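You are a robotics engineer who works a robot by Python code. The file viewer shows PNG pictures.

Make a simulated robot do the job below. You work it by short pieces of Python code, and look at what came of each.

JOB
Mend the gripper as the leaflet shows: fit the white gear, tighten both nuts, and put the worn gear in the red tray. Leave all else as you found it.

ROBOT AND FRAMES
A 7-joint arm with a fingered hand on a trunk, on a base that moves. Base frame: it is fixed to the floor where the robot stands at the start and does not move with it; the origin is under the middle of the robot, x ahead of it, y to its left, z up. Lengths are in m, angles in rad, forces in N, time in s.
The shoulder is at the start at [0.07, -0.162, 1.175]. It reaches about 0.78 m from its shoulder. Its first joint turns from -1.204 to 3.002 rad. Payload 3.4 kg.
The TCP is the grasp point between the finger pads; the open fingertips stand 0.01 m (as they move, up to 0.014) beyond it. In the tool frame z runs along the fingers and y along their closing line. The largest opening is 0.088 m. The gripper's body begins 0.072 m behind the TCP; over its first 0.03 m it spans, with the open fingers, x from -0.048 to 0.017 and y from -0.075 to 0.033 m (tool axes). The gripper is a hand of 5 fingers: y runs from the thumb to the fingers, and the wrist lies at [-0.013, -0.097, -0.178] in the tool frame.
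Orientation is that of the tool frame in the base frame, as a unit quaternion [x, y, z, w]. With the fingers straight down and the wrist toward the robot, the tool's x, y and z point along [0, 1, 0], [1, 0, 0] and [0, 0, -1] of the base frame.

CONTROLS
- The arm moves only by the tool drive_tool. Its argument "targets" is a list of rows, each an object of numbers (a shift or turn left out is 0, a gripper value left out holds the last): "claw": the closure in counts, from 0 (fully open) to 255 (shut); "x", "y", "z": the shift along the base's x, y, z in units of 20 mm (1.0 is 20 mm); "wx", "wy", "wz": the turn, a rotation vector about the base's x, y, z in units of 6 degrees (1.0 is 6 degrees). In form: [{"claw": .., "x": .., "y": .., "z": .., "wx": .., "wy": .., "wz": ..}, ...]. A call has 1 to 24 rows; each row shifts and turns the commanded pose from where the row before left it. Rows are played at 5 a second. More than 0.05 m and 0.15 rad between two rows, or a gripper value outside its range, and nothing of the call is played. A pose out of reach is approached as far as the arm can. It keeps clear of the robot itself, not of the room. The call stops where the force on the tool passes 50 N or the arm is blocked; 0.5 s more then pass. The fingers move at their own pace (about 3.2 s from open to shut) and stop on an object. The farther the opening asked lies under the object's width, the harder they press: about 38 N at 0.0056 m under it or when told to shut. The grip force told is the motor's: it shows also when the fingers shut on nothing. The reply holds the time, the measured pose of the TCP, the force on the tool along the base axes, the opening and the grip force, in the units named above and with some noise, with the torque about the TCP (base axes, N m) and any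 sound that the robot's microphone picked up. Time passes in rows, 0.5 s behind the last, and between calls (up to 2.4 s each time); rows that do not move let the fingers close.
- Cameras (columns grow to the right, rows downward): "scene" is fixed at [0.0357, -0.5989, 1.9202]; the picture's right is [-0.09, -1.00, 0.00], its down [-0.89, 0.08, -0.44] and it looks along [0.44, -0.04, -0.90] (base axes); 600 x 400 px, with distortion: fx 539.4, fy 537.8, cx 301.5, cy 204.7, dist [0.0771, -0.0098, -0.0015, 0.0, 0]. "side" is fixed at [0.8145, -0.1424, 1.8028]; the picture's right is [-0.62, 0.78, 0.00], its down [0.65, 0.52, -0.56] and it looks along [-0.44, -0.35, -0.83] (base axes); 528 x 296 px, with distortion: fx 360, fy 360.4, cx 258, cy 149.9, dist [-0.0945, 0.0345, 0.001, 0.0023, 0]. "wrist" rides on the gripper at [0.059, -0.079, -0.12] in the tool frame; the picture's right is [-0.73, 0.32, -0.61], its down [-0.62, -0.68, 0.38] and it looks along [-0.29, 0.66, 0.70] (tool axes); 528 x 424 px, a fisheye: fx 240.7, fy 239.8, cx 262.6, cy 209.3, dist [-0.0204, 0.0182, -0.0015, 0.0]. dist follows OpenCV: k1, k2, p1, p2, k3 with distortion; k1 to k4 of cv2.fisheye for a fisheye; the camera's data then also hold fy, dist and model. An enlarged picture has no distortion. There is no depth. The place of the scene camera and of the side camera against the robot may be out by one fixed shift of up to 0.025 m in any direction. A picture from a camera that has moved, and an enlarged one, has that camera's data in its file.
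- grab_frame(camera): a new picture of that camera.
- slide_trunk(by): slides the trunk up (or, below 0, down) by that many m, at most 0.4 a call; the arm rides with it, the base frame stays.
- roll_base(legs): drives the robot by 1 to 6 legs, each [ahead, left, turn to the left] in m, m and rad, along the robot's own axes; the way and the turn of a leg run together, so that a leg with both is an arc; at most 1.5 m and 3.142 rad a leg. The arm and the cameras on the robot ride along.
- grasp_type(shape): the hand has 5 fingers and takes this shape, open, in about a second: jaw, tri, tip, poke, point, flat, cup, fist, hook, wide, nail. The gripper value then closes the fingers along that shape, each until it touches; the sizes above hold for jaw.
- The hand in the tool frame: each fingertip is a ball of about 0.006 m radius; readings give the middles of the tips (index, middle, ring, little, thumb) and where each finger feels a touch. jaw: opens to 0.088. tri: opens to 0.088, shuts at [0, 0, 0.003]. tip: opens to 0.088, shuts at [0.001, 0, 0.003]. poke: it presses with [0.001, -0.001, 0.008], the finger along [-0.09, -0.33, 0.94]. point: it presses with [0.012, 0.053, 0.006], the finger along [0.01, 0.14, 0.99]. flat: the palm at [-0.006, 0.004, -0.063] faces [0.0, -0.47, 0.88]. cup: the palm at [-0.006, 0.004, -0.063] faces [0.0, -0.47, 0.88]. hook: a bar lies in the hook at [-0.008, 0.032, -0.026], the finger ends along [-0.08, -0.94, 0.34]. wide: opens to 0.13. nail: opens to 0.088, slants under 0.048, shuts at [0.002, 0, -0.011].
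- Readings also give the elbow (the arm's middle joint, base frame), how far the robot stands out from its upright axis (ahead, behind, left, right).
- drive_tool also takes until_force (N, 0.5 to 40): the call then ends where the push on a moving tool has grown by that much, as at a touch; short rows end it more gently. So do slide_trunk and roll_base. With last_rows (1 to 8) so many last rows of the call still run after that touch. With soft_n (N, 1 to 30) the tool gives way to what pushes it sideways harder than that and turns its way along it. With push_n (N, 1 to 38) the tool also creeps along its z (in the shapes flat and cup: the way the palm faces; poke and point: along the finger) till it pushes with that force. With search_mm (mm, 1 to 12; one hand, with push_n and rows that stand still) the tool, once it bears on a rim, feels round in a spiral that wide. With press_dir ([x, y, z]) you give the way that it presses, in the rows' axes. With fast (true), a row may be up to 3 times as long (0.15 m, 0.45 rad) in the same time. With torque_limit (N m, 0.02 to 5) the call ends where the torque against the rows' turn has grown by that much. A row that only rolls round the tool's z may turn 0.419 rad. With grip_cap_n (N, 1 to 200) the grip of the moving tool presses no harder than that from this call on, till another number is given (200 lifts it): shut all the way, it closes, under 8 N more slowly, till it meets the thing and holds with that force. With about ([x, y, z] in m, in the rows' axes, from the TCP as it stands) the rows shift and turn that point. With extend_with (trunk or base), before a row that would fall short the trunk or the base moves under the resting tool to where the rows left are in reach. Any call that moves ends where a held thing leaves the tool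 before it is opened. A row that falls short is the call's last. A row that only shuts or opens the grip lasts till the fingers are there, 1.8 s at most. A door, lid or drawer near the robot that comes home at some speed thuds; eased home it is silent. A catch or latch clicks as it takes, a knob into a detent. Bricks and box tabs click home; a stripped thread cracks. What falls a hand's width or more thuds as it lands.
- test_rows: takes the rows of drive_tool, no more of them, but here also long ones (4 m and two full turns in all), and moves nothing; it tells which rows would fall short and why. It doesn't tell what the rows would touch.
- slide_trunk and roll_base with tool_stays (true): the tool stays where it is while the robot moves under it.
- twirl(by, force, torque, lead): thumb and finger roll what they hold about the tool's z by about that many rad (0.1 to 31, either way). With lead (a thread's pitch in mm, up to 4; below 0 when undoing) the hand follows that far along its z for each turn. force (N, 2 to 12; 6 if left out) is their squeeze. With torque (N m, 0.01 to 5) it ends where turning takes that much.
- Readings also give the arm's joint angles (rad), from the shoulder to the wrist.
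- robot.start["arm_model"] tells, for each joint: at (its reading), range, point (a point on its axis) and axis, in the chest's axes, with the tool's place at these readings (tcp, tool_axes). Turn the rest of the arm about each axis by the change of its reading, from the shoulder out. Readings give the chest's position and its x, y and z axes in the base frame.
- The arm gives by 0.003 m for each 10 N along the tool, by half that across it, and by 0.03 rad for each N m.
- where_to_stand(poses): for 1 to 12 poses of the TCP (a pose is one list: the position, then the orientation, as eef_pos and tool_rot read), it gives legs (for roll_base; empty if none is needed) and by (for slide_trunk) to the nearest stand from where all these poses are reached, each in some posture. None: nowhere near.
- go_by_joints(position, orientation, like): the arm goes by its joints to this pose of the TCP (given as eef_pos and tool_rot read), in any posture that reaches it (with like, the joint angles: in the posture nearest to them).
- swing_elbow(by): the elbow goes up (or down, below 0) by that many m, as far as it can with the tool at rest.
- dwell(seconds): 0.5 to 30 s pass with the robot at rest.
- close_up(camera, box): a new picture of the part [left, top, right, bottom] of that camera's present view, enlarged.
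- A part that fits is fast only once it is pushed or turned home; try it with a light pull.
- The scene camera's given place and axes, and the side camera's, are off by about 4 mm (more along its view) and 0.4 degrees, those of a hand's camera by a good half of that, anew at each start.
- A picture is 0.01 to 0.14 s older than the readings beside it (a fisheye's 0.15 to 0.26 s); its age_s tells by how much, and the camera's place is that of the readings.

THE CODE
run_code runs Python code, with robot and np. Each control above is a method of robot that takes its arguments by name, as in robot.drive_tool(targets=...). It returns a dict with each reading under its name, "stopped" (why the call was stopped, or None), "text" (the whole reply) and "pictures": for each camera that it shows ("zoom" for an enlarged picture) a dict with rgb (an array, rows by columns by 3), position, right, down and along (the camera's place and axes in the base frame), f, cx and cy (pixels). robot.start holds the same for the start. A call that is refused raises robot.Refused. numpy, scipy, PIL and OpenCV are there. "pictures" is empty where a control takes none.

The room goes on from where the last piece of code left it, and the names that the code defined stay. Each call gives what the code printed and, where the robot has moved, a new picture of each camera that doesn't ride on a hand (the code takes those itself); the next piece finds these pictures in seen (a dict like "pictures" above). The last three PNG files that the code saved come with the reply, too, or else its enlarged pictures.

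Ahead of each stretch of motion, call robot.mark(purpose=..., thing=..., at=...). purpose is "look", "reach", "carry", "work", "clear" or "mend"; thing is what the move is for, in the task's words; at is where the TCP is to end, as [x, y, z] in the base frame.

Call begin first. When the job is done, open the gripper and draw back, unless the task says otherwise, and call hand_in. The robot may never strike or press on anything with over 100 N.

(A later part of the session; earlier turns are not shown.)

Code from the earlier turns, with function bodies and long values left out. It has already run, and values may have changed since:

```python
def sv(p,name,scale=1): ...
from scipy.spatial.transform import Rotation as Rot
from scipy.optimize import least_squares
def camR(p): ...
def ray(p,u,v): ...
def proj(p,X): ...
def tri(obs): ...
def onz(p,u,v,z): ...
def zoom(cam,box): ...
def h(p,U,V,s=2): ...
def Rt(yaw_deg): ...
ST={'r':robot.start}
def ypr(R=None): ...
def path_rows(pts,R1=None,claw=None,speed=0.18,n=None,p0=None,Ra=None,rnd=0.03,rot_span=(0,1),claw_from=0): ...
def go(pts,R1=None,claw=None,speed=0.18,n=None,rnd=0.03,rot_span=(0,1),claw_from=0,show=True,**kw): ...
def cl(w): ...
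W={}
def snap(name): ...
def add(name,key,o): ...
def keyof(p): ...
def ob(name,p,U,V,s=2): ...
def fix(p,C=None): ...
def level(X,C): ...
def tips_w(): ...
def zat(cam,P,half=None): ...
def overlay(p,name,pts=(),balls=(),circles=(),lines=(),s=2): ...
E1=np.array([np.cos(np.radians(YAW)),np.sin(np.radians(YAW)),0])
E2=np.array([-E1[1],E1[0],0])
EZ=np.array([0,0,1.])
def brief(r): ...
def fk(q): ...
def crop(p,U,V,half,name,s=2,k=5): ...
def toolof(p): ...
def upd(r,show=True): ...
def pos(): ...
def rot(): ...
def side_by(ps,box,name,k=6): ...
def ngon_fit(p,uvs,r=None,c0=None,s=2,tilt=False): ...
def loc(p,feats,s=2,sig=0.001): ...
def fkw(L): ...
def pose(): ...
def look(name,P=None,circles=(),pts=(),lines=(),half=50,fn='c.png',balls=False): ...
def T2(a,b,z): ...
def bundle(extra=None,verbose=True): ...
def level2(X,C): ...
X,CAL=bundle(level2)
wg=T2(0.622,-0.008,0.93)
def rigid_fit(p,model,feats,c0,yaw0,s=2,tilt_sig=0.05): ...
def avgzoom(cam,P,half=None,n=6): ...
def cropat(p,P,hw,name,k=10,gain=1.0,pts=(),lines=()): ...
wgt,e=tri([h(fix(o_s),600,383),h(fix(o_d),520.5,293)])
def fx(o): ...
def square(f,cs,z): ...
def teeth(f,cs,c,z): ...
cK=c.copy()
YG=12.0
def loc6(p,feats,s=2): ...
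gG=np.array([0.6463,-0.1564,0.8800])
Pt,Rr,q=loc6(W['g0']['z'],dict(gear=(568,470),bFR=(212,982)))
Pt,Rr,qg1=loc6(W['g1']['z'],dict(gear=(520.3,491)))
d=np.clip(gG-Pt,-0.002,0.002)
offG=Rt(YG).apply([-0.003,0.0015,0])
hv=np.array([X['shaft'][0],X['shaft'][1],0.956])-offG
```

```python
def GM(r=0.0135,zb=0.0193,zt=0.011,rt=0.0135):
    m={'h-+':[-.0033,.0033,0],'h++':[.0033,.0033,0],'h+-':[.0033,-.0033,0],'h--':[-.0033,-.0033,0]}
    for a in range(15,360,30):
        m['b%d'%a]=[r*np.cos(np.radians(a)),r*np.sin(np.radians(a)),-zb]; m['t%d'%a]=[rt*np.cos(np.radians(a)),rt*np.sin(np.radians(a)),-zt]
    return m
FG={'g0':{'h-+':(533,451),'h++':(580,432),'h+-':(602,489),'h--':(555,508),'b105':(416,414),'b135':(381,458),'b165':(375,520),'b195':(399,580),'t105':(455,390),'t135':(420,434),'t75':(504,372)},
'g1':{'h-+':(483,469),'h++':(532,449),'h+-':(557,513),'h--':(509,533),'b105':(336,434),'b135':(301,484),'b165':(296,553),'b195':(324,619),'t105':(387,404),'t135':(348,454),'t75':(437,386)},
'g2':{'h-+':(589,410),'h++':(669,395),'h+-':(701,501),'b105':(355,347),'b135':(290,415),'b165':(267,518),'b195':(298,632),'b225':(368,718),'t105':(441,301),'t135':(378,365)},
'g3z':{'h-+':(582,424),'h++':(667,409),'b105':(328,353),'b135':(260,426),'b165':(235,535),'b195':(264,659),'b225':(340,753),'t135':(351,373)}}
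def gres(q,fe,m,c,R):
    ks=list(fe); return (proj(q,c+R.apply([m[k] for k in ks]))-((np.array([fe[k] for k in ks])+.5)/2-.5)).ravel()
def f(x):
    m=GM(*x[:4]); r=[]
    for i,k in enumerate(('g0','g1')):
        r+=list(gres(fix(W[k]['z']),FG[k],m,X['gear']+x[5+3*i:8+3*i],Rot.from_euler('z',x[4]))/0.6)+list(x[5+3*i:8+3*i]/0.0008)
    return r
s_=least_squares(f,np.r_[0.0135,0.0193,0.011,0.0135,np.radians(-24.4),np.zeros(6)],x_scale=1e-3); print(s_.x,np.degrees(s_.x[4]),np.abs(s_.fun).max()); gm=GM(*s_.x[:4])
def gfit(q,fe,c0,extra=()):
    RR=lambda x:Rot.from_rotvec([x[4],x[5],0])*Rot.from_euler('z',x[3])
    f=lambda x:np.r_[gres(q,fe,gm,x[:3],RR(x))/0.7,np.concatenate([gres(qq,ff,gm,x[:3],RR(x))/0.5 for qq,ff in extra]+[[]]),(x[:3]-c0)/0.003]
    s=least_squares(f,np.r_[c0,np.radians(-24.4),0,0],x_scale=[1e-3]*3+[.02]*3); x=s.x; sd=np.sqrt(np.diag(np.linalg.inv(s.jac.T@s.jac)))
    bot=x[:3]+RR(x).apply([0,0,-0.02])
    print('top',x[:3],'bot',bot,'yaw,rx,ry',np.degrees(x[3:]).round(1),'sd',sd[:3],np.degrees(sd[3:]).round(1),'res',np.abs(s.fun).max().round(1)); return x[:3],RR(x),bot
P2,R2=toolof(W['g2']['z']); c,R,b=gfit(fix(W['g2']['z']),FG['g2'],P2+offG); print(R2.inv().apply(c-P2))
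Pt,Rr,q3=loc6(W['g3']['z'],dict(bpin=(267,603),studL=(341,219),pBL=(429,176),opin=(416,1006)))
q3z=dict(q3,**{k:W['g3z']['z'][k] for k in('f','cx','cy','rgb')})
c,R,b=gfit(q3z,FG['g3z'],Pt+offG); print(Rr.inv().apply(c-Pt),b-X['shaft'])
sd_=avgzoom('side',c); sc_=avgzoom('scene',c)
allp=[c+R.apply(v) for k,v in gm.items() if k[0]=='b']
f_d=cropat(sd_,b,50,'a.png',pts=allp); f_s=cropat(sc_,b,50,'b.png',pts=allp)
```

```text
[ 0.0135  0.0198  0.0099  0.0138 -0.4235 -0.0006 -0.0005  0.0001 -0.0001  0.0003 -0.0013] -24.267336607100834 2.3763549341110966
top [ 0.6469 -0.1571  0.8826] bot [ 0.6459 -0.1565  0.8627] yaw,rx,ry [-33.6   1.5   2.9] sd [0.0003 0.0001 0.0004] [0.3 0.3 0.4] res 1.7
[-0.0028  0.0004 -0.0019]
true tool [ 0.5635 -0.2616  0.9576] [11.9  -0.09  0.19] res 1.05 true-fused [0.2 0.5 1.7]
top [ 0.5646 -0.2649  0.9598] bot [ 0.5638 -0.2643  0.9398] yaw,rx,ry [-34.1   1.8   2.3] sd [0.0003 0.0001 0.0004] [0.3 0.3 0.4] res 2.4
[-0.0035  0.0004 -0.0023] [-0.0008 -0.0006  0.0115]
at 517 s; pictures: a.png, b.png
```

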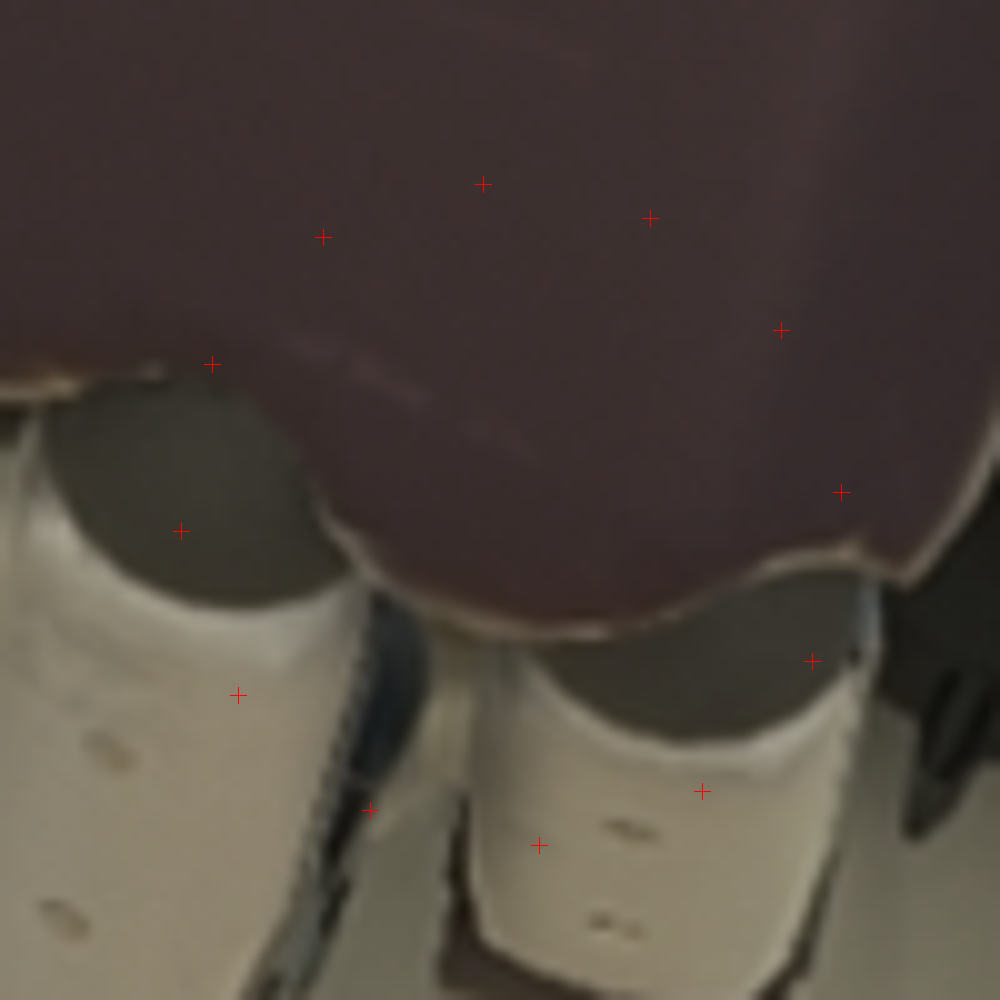

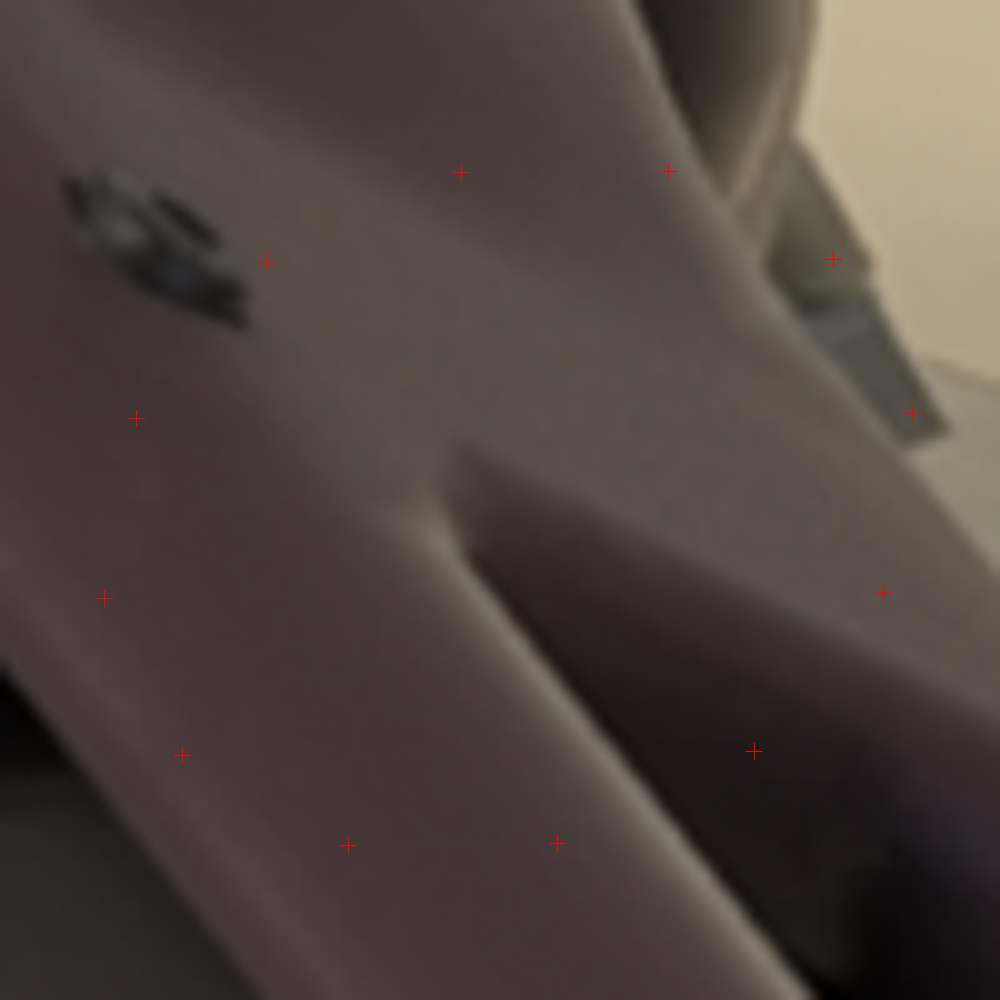

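```python
bk=[k for k in gm if k[0]=='b']; pp=proj(fix(sc_),allp)
fe_s={}
for uv in((950,432),(873,268)):
    o=f_s(*uv); k=bk[np.argmin(np.linalg.norm(pp-o[1:],axis=1))]; fe_s[k]=(o[1]*2+.5,o[2]*2+.5)
print(fe_s)
c,R,b=gfit(q3z,FG['g3z'],Pt+offG,extra=[(fix(sc_),fe_s)]); print(Rr.inv().apply(c-Pt),b-X['shaft'])
allp2=[c+R.apply(v) for k,v in gm.items() if k[0]=='b']
cropat(sd_,b,50,'a.png',pts=allp2,gain=1.5); cropat(sc_,b,50,'b.png',pts=allp2,gain=1.3)
sq=[X['shaft']*[1,1,0]+0.9118*EZ+0.0028*(a*E1+bb*E2) for a,bb in((-1,1),(-1,-1),(1,-1),(1,1),(-1,1))]
print(proj(q3z,sq)*2+.5)
```

```text
{'b315': (723.6, 440.0), 'b345': (708.2, 407.2)}
top [ 0.5658 -0.2655  0.9582] bot [ 0.5645 -0.2648  0.9383] yaw,rx,ry [-34.7   2.1   3.6] sd [0.0002 0.0001 0.0002] [0.3 0.3 0.3] res 4.0
[-0.0043  0.0015 -0.0007] [-0.0001 -0.0011  0.01  ]
[[146.2153 614.8044]
 [177.6732 694.8301]
 [244.8412 663.3209]
 [213.7222 585.1049]
 [146.2153 614.8044]]
at 517 s; pictures: a.png, b.png
```

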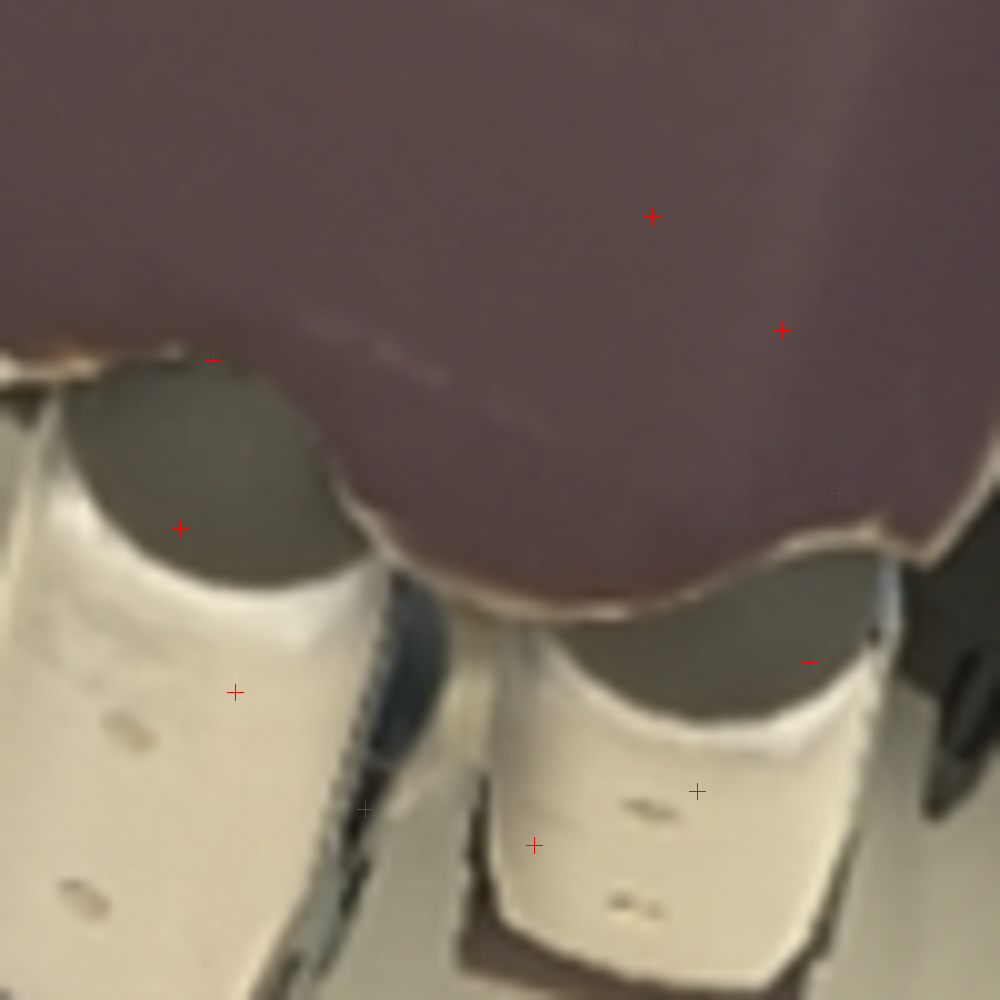

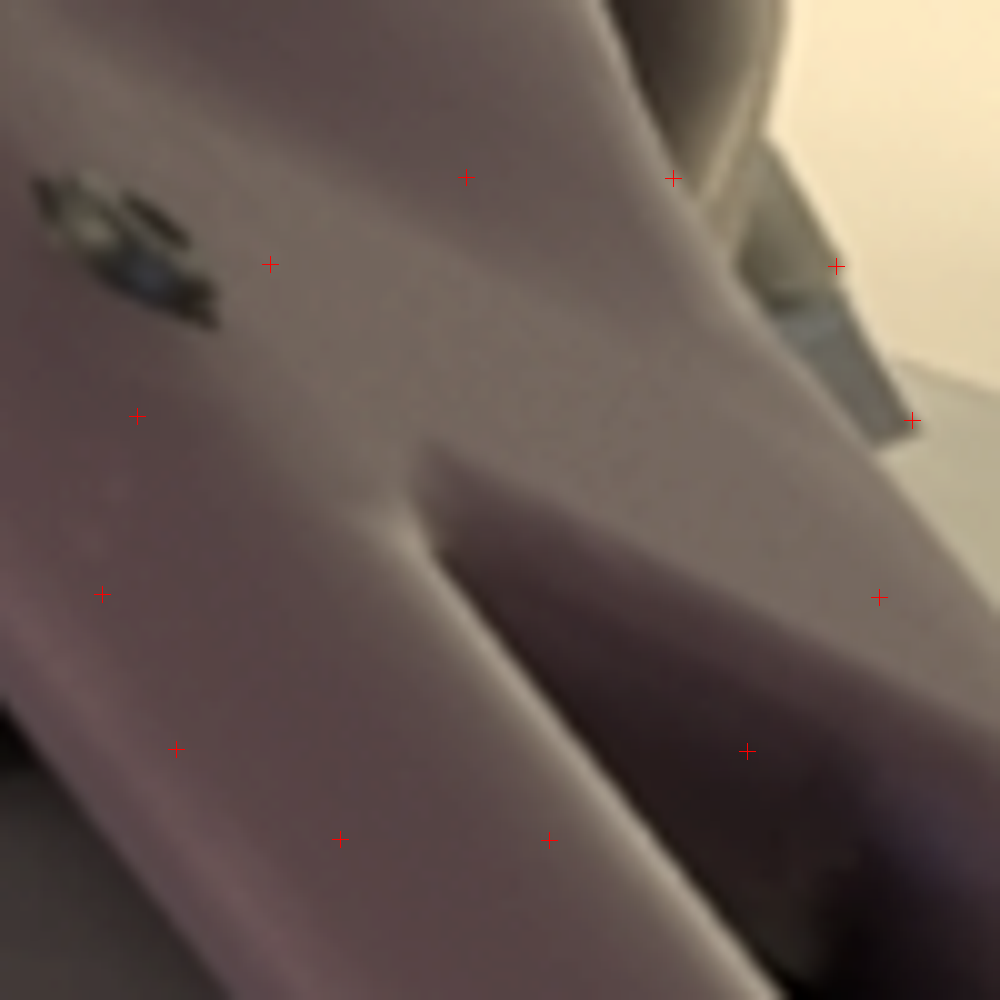

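```python
Rg=Rot.from_rotvec(np.radians([2.0,3.1,0]))*Rot.from_euler('z',-34.4,degrees=True)
dR=Rot.from_euler('z',-24.4,degrees=True)*Rg.inv()
bt=np.array([0.5646,-0.2637,0.9308])
Pn=bt+dR.apply(Pt-b); print(Pn-Pt,ypr(dR*rot()))
rows=path_rows([pos()+Pn-Pt],dR*rot(),n=5)
t=robot.test_rows(targets=rows+[{'z':-1.0}])['text']; print(t)
if t.startswith('every'):
    upd(robot.drive_tool(targets=rows))
    z=look('g4',P=X['worn']+[0,0,0.005],half=72,fn='b.png')
    z=look('g4z',P=ST['Pc']+offG-[0,0,0.008],half=42)
    sc_=avgzoom('scene',c); f_s=cropat(sc_,bt,50,'a.png',gain=1.3)
```

```text
[-0.0016  0.0013 -0.0077] [21.9968 -2.6719 -2.4257]
every row is in reach
fingertips at the last pose, as now bent (base frame): [[0.566, -0.251, 0.924], [0.577, -0.262, 0.924], [0.562, -0.281, 0.982], [0.565, -0.289, 0.986], [0.551, -0.264, 0.923]]
t: 518.6 | eef_pos: [0.5631, -0.2612, 0.9466] | tool_rot: [0.56, 0.828, 0.006, 0.031] | wrist_force: [-0.1, 0.6, 0.5] | torque: [0.04, 0.02, 0.0] | opening: 0.0115 | grasp_force: 11.5 | fingertips: [[0.0064, 0.0078, 0.0022], [-0.0079, 0.0139, 0.0028], [-0.0222, -0.0041, -0.0552], [-0.0319, -0.0046, -0.0588], [-0.0005, -0.0108, 0.0023]] | touch: [[0.004, 0.0057, 0.0029], [-0.007, 0.0093, 0.0022], -, -, [-0.0008, -0.0067, 0.0015]] | joint angles: [1.676, 1.08, -1.895, 1.691, -1.827, 0.677, -2.782] | ypr [21.96 -2.74 -2.49]
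   POSE [ 0.5626 -0.2595  0.9485]
at 519 s; pictures: scene, side, b.png, c.png, a.png
```

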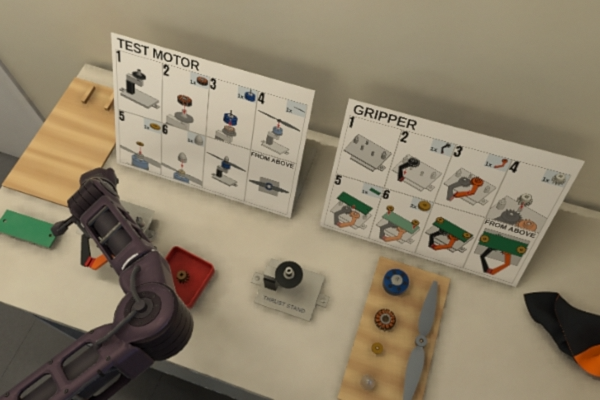

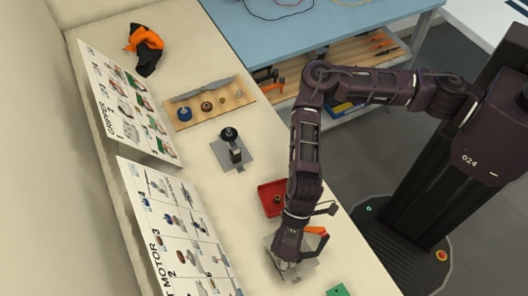

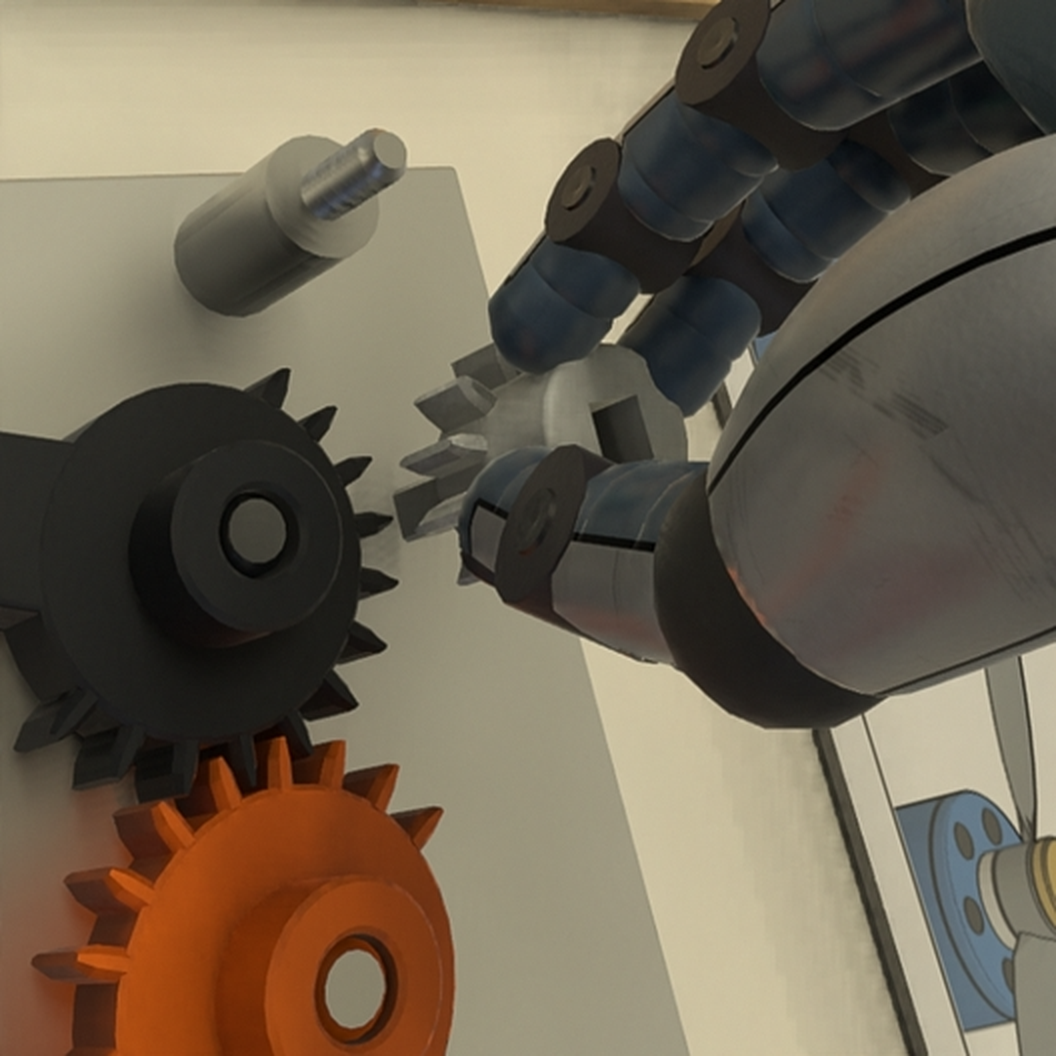

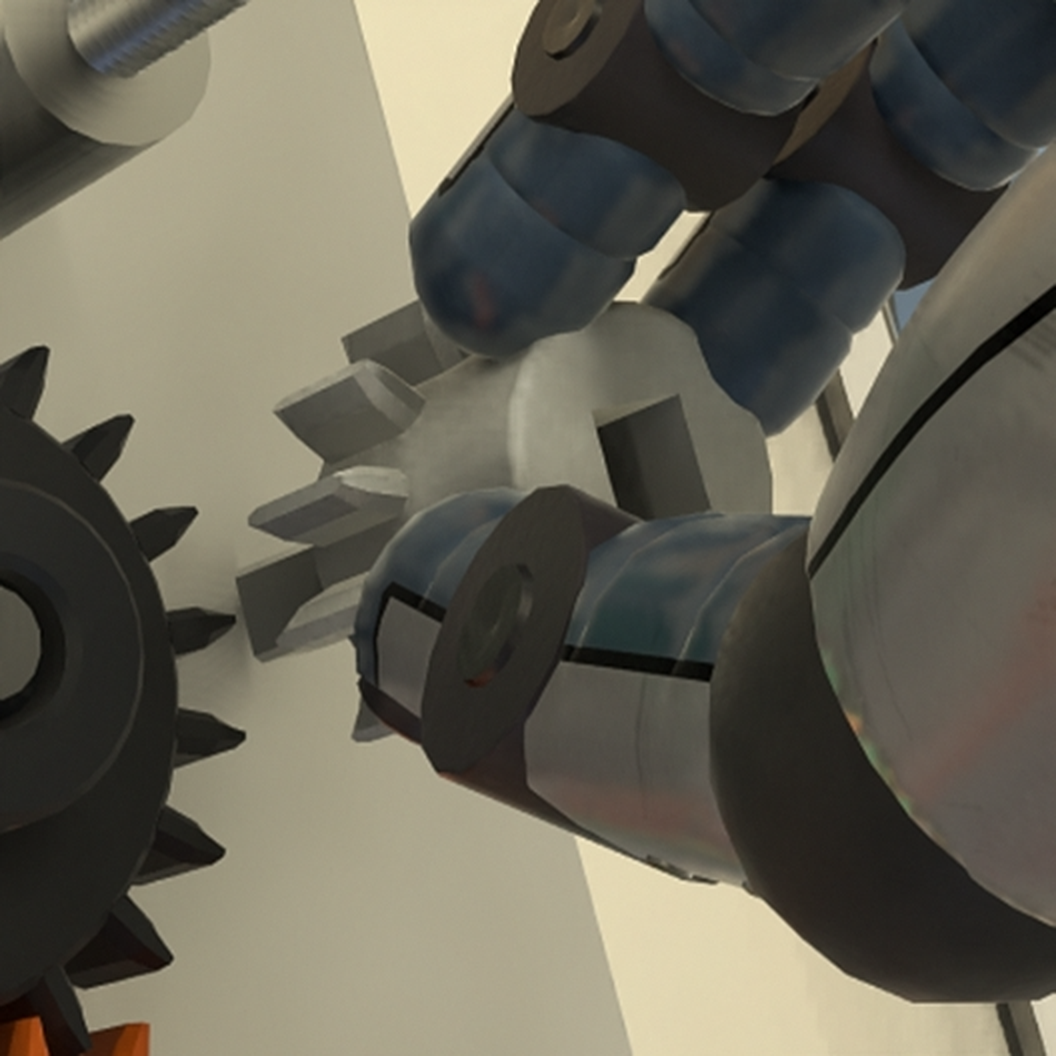

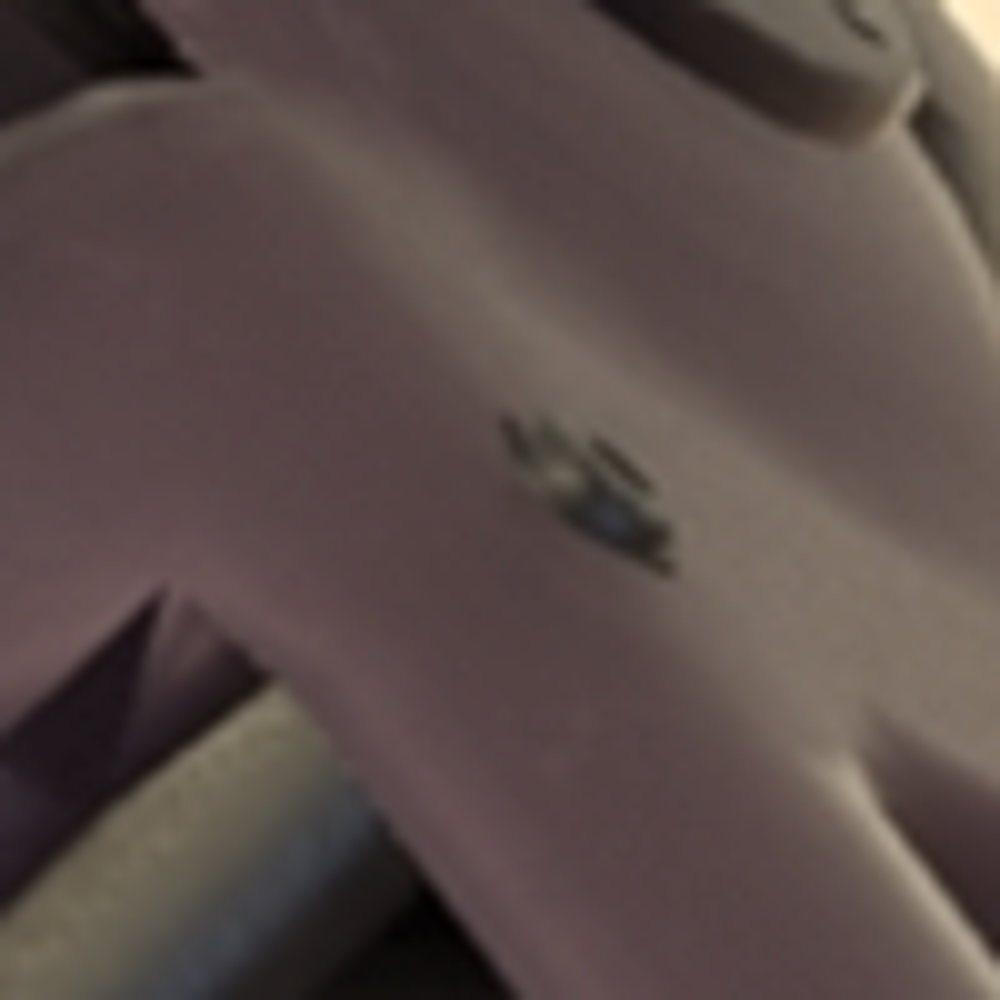

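```python
b_cam=camR(q3).T@(b-q3['position']); c_cam=camR(q3).T@(c-q3['position']); Rg_cam=Rot.from_matrix(camR(q3)).inv()*R
Pt4,Rr4,q4=loc6(W['g4']['z'],dict(bpin=(258,531),studL=(389,150),pBL=(454,168),opin=(356,988)))
b4=q4['position']+camR(q4)@b_cam; c4=q4['position']+camR(q4)@c_cam
print(b4,c4,(b4-X['shaft'])*1000,(Rot.from_matrix(camR(q4))*Rg_cam).as_euler('ZYX',degrees=True))
q4z=dict(q4,**{k:W['g4z']['z'][k] for k in('f','cx','cy','rgb')})
FG['g4z']={'h-+':(594,411),'h++':(680,395),'b105':(341,339),'b135':(274,412),'b165':(248,521),'b195':(277,645),'b225':(353,738),'t135':(364,360)}
gfit(q4z,FG['g4z'],c4); print(proj(q4z,sq)*2+.5)
```

```text
true tool [ 0.5616 -0.26    0.9479] [21.58 -2.74 -2.4 ] res 1.66 true-fused [-1.  -0.5 -0.6]
[ 0.5643 -0.2635  0.9289] [ 0.5645 -0.2635  0.9489] [-0.2957  0.2492  0.5577] [-25.0757   0.4705  -0.1993]
top [ 0.563  -0.263   0.9505] bot [ 0.5634 -0.263   0.9305] yaw,rx,ry [-24.3   0.   -1.1] sd [0.0003 0.0001 0.0004] [0.3 0.3 0.4] res 2.3
[[237.0389 576.6826]
 [257.968  663.6655]
 [327.7209 646.5825]
 [306.6598 561.6353]
 [237.0389 576.6826]]
at 519 s; pictures: none, as the robot has not moved
```

```python
robot.mark(purpose='work',thing='white gear',at=list(pos()-[0,0,0.018]))
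P4=pos()
rows=[{'x':0.02,'y':-0.012,'z':-0.02}]+[{'z':-0.06}]*3+[{'z':-0.1}]*8
upd(robot.drive_tool(targets=rows,until_force=3.0)); print(pos()-P4)
z=look('g5',P=X['worn']+[0,0,0.0],half=72,fn='b.png')
z=look('g5z',P=X['shaft']-[0,0,0.004],half=42)
```

```text
t: 521.6 | eef_pos: [0.561, -0.2604, 0.93] | tool_rot: [0.56, 0.828, 0.008, 0.03] | wrist_force: [0.6, -0.5, 0.6] | torque: [-0.01, -0.01, 0.0] | opening: 0.0113 | grasp_force: 12.1 | fingertips: [[0.0063, 0.0071, 0.0023], [-0.0079, 0.0139, 0.0028], [-0.0222, -0.0041, -0.0552], [-0.0319, -0.0046, -0.0588], [-0.0005, -0.0108, 0.0023]] | touch: [[0.0029, 0.0058, 0.002], [-0.0063, 0.0098, 0.0029], -, -, [-0.0005, -0.007, 0.0027]] | joint angles: [1.635, 1.075, -1.899, 1.679, -1.859, 0.644, -2.765] | stopped in row 12: the force on the tool changed by as much as was asked; the commanded pose now lies on the row's line, as far along as the tool got | ypr [21.89 -2.69 -2.48]
   POSE [ 0.5613 -0.2601  0.9315]
[-0.0013 -0.0006 -0.017 ]
at 522 s; pictures: scene, side, b.png, c.png
```

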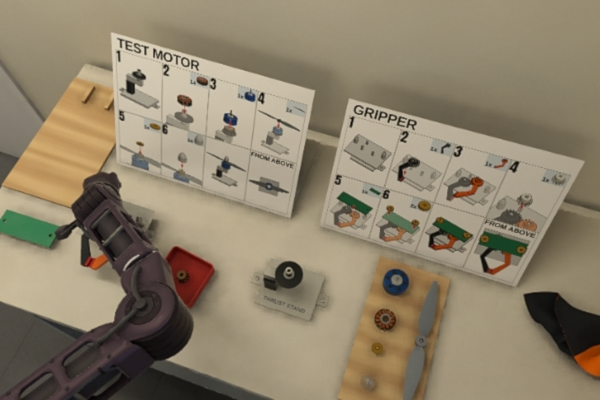

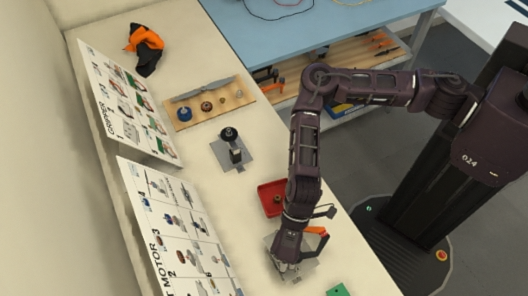

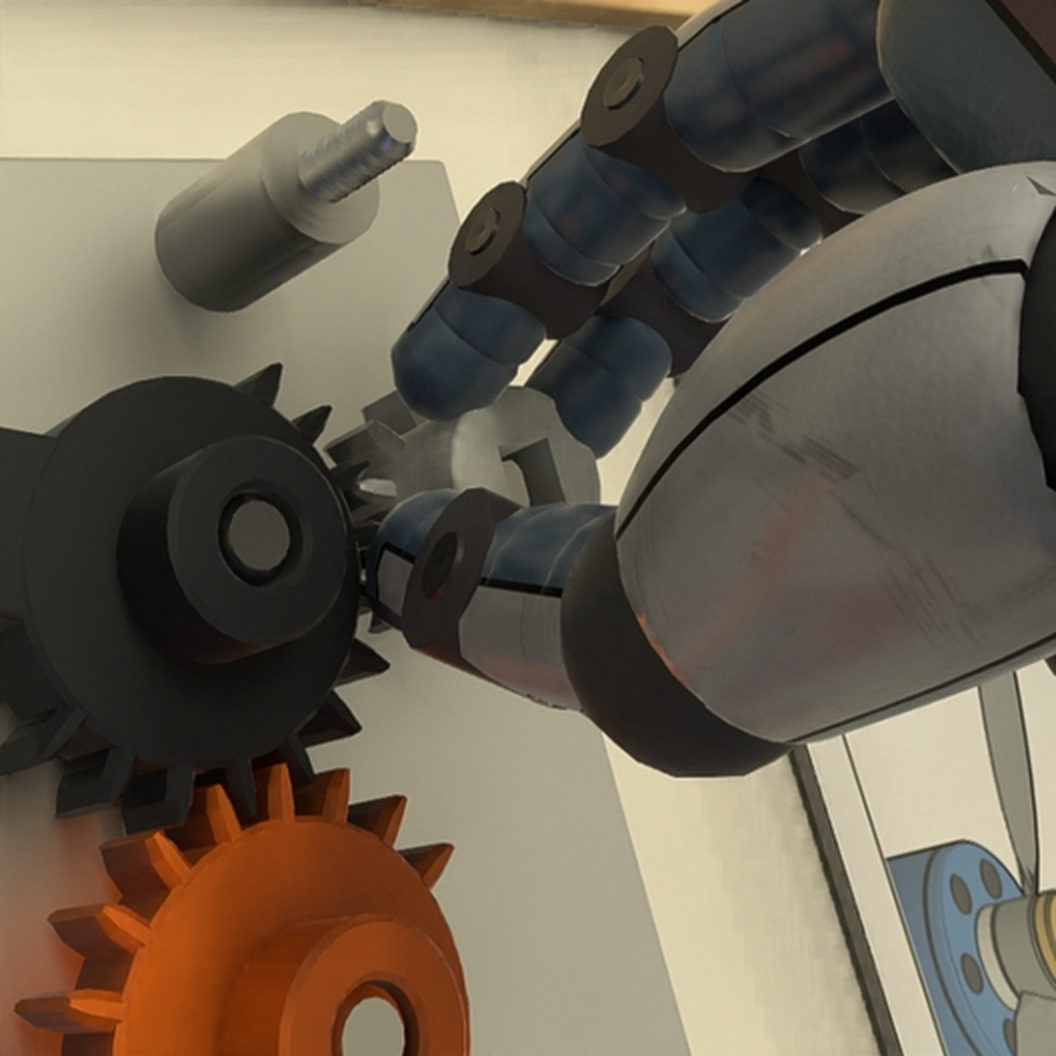

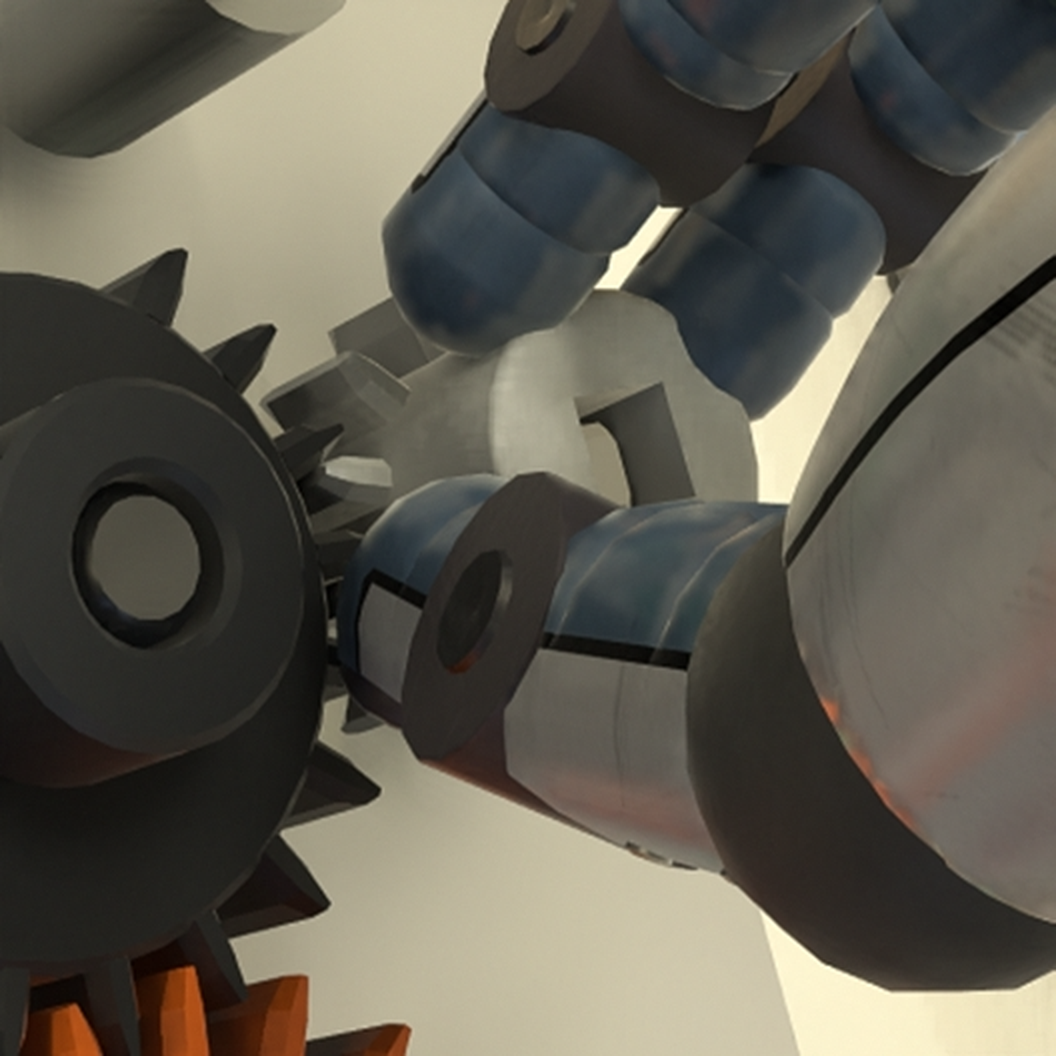

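```python
Pt5,Rr5,q5=loc6(W['g5']['z'],dict(bpin=(260,534),studL=(400,122),pBL=(442,161),opin=(372,1038)))
q5z=dict(q5,**{k:W['g5z']['z'][k] for k in('f','cx','cy','rgb')})
print(proj(q5z,[X['worn']+0.0033*(-E1+E2),X['worn']+0.0033*(E1+E2),X['worn']+0.0033*(E1+E2)+0.001*EZ])*2+.5,'seen (576,399),(663,382)')
upd(robot.drive_tool(targets=[{'z':-0.05}]*3+[{},{}],until_force=7.0))
z=look('g6z',P=X['shaft']-[0,0,0.004],half=42)
```

```text
true tool [ 0.5615 -0.2596  0.9308] [21.9  -2.73 -2.51] res 1.62 true-fused [ 0.2  0.5 -0.7]
[[578.3061 406.6664]
 [661.8867 391.5909]
 [673.467  386.7995]] seen (576,399),(663,382)
t: 522.7 | eef_pos: [0.5609, -0.2604, 0.9297] | tool_rot: [0.561, 0.827, 0.008, 0.03] | wrist_force: [1.1, -1.4, 6.5] | mean force: [0.84, -0.65, 5.05] | torque: [-0.01, 0.08, -0.04] | opening: 0.0113 | grasp_force: 11.8 | fingertips: [[0.0063, 0.0071, 0.0023], [-0.0079, 0.0139, 0.0028], [-0.0222, -0.0041, -0.0552], [-0.0319, -0.0046, -0.0588], [-0.0007, -0.0101, 0.0012]] | touch: [[0.0027, 0.0061, 0.0024], [-0.0072, 0.0121, 0.0033], -, -, [-0.0008, -0.0087, 0.0042]] | joint angles: [1.634, 1.073, -1.899, 1.677, -1.861, 0.641, -2.763] | ypr [21.86 -2.82 -2.5 ]
   POSE [ 0.5618 -0.2599  0.9315]
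at 523 s; pictures: scene, side, c.png
```

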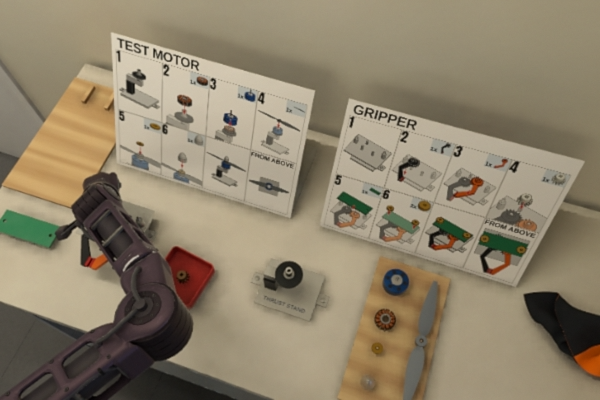

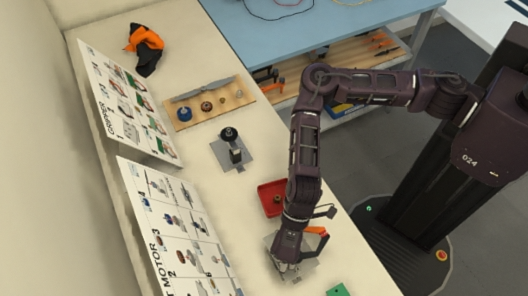

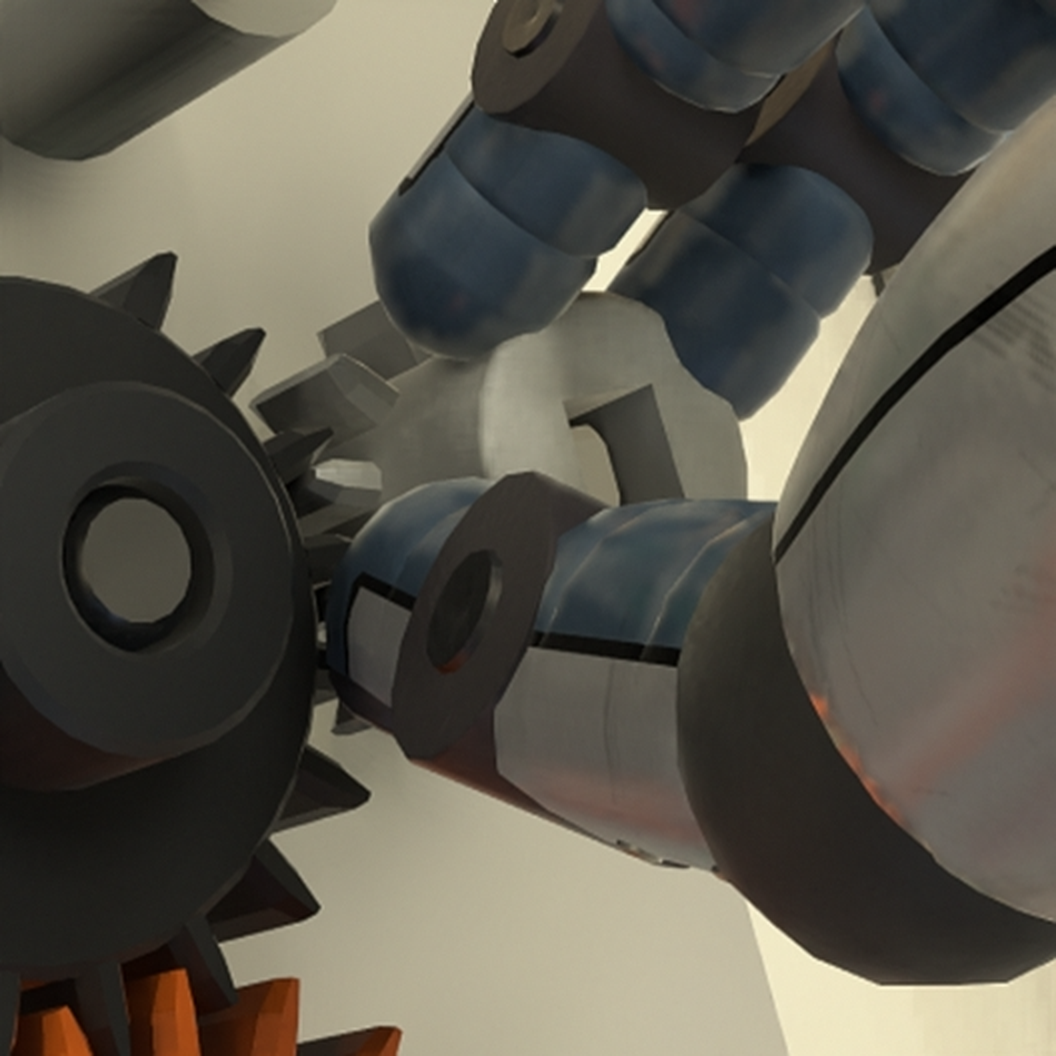

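```python
robot.mark(purpose='clear',thing='white gear',at=list(pos()+[0,0,0.05]))
upd(robot.drive_tool(targets=[{'z':0.1},{'claw':cl(0.029)}]))
gK2=cK+0.0008*E1+0.0018*EZ
robot.mark(purpose='reach',thing='green cover',at=list(gK2))
pts=[pos()+[0,0,0.055],T2(0.57,0.10,0.985),gK2+[0,0,0.085],gK2+[0,0,0.022]]
go(pts,Rt(-24.0),speed=0.18,rnd=0.035,rot_span=(0.25,0.95),claw=cl(0.061),claw_from=4)
z=look('cv6',P=cK,half=110,balls=True)
v_s=avgzoom('scene',wg); v_d=avgzoom('side',wg)
sqw=[X['worn']+0.0033*(a*E1+bb*E2) for a,bb in((-1,1),(-1,-1),(1,-1),(1,1),(-1,1))]
f_s=cropat(v_s,wgt-[0,0,0.008],60,'a.png',k=8,lines=[sqw]); f_d=cropat(v_d,wgt-[0,0,0.008],60,'b.png',k=8,lines=[sqw])
```

```text
t: 524.2 | eef_pos: [0.5621, -0.2604, 0.9298] | tool_rot: [0.56, 0.828, 0.007, 0.031] | wrist_force: [1.6, 0.2, 1.4] | torque: [-0.06, 0.02, 0.03] | opening: 0.031 | grasp_force: 0.1 | fingertips: [[0.0061, 0.0202, 0.0037], [-0.0079, 0.02, 0.0034], [-0.0208, -0.0058, -0.0472], [-0.0308, -0.0074, -0.0538], [0.0001, -0.0243, 0.0029]] | touch: [-, -, -, -, [0.0022, -0.0261, 0.0086]] | joint angles: [1.634, 1.072, -1.899, 1.676, -1.857, 0.642, -2.768] | ypr [21.97 -2.66 -2.51]
   POSE [ 0.5618 -0.2601  0.9311]
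t: 527.5 | eef_pos: [0.5519, -0.0783, 0.8914] | tool_rot: [0.839, 0.545, 0.0, 0.0] | wrist_force: [0.3, -0.2, 0.3] | torque: [0.0, 0.0, -0.01] | opening: 0.0603 | grasp_force: 0.0 | fingertips: [[0.0081, 0.0358, 0.0041], [-0.0074, 0.0368, 0.0032], [-0.0207, -0.0067, -0.0458], [-0.0305, -0.0076, -0.0514], [0.0001, -0.0373, 0.002]] | joint angles: [1.688, 0.401, -2.105, 1.717, -2.206, 1.248, -1.166] | ypr [-24.03   0.12   0.04]
   POSE [ 0.5521 -0.0775  0.8924]
at 527 s; pictures: scene, side, c.png, a.png, b.png
```

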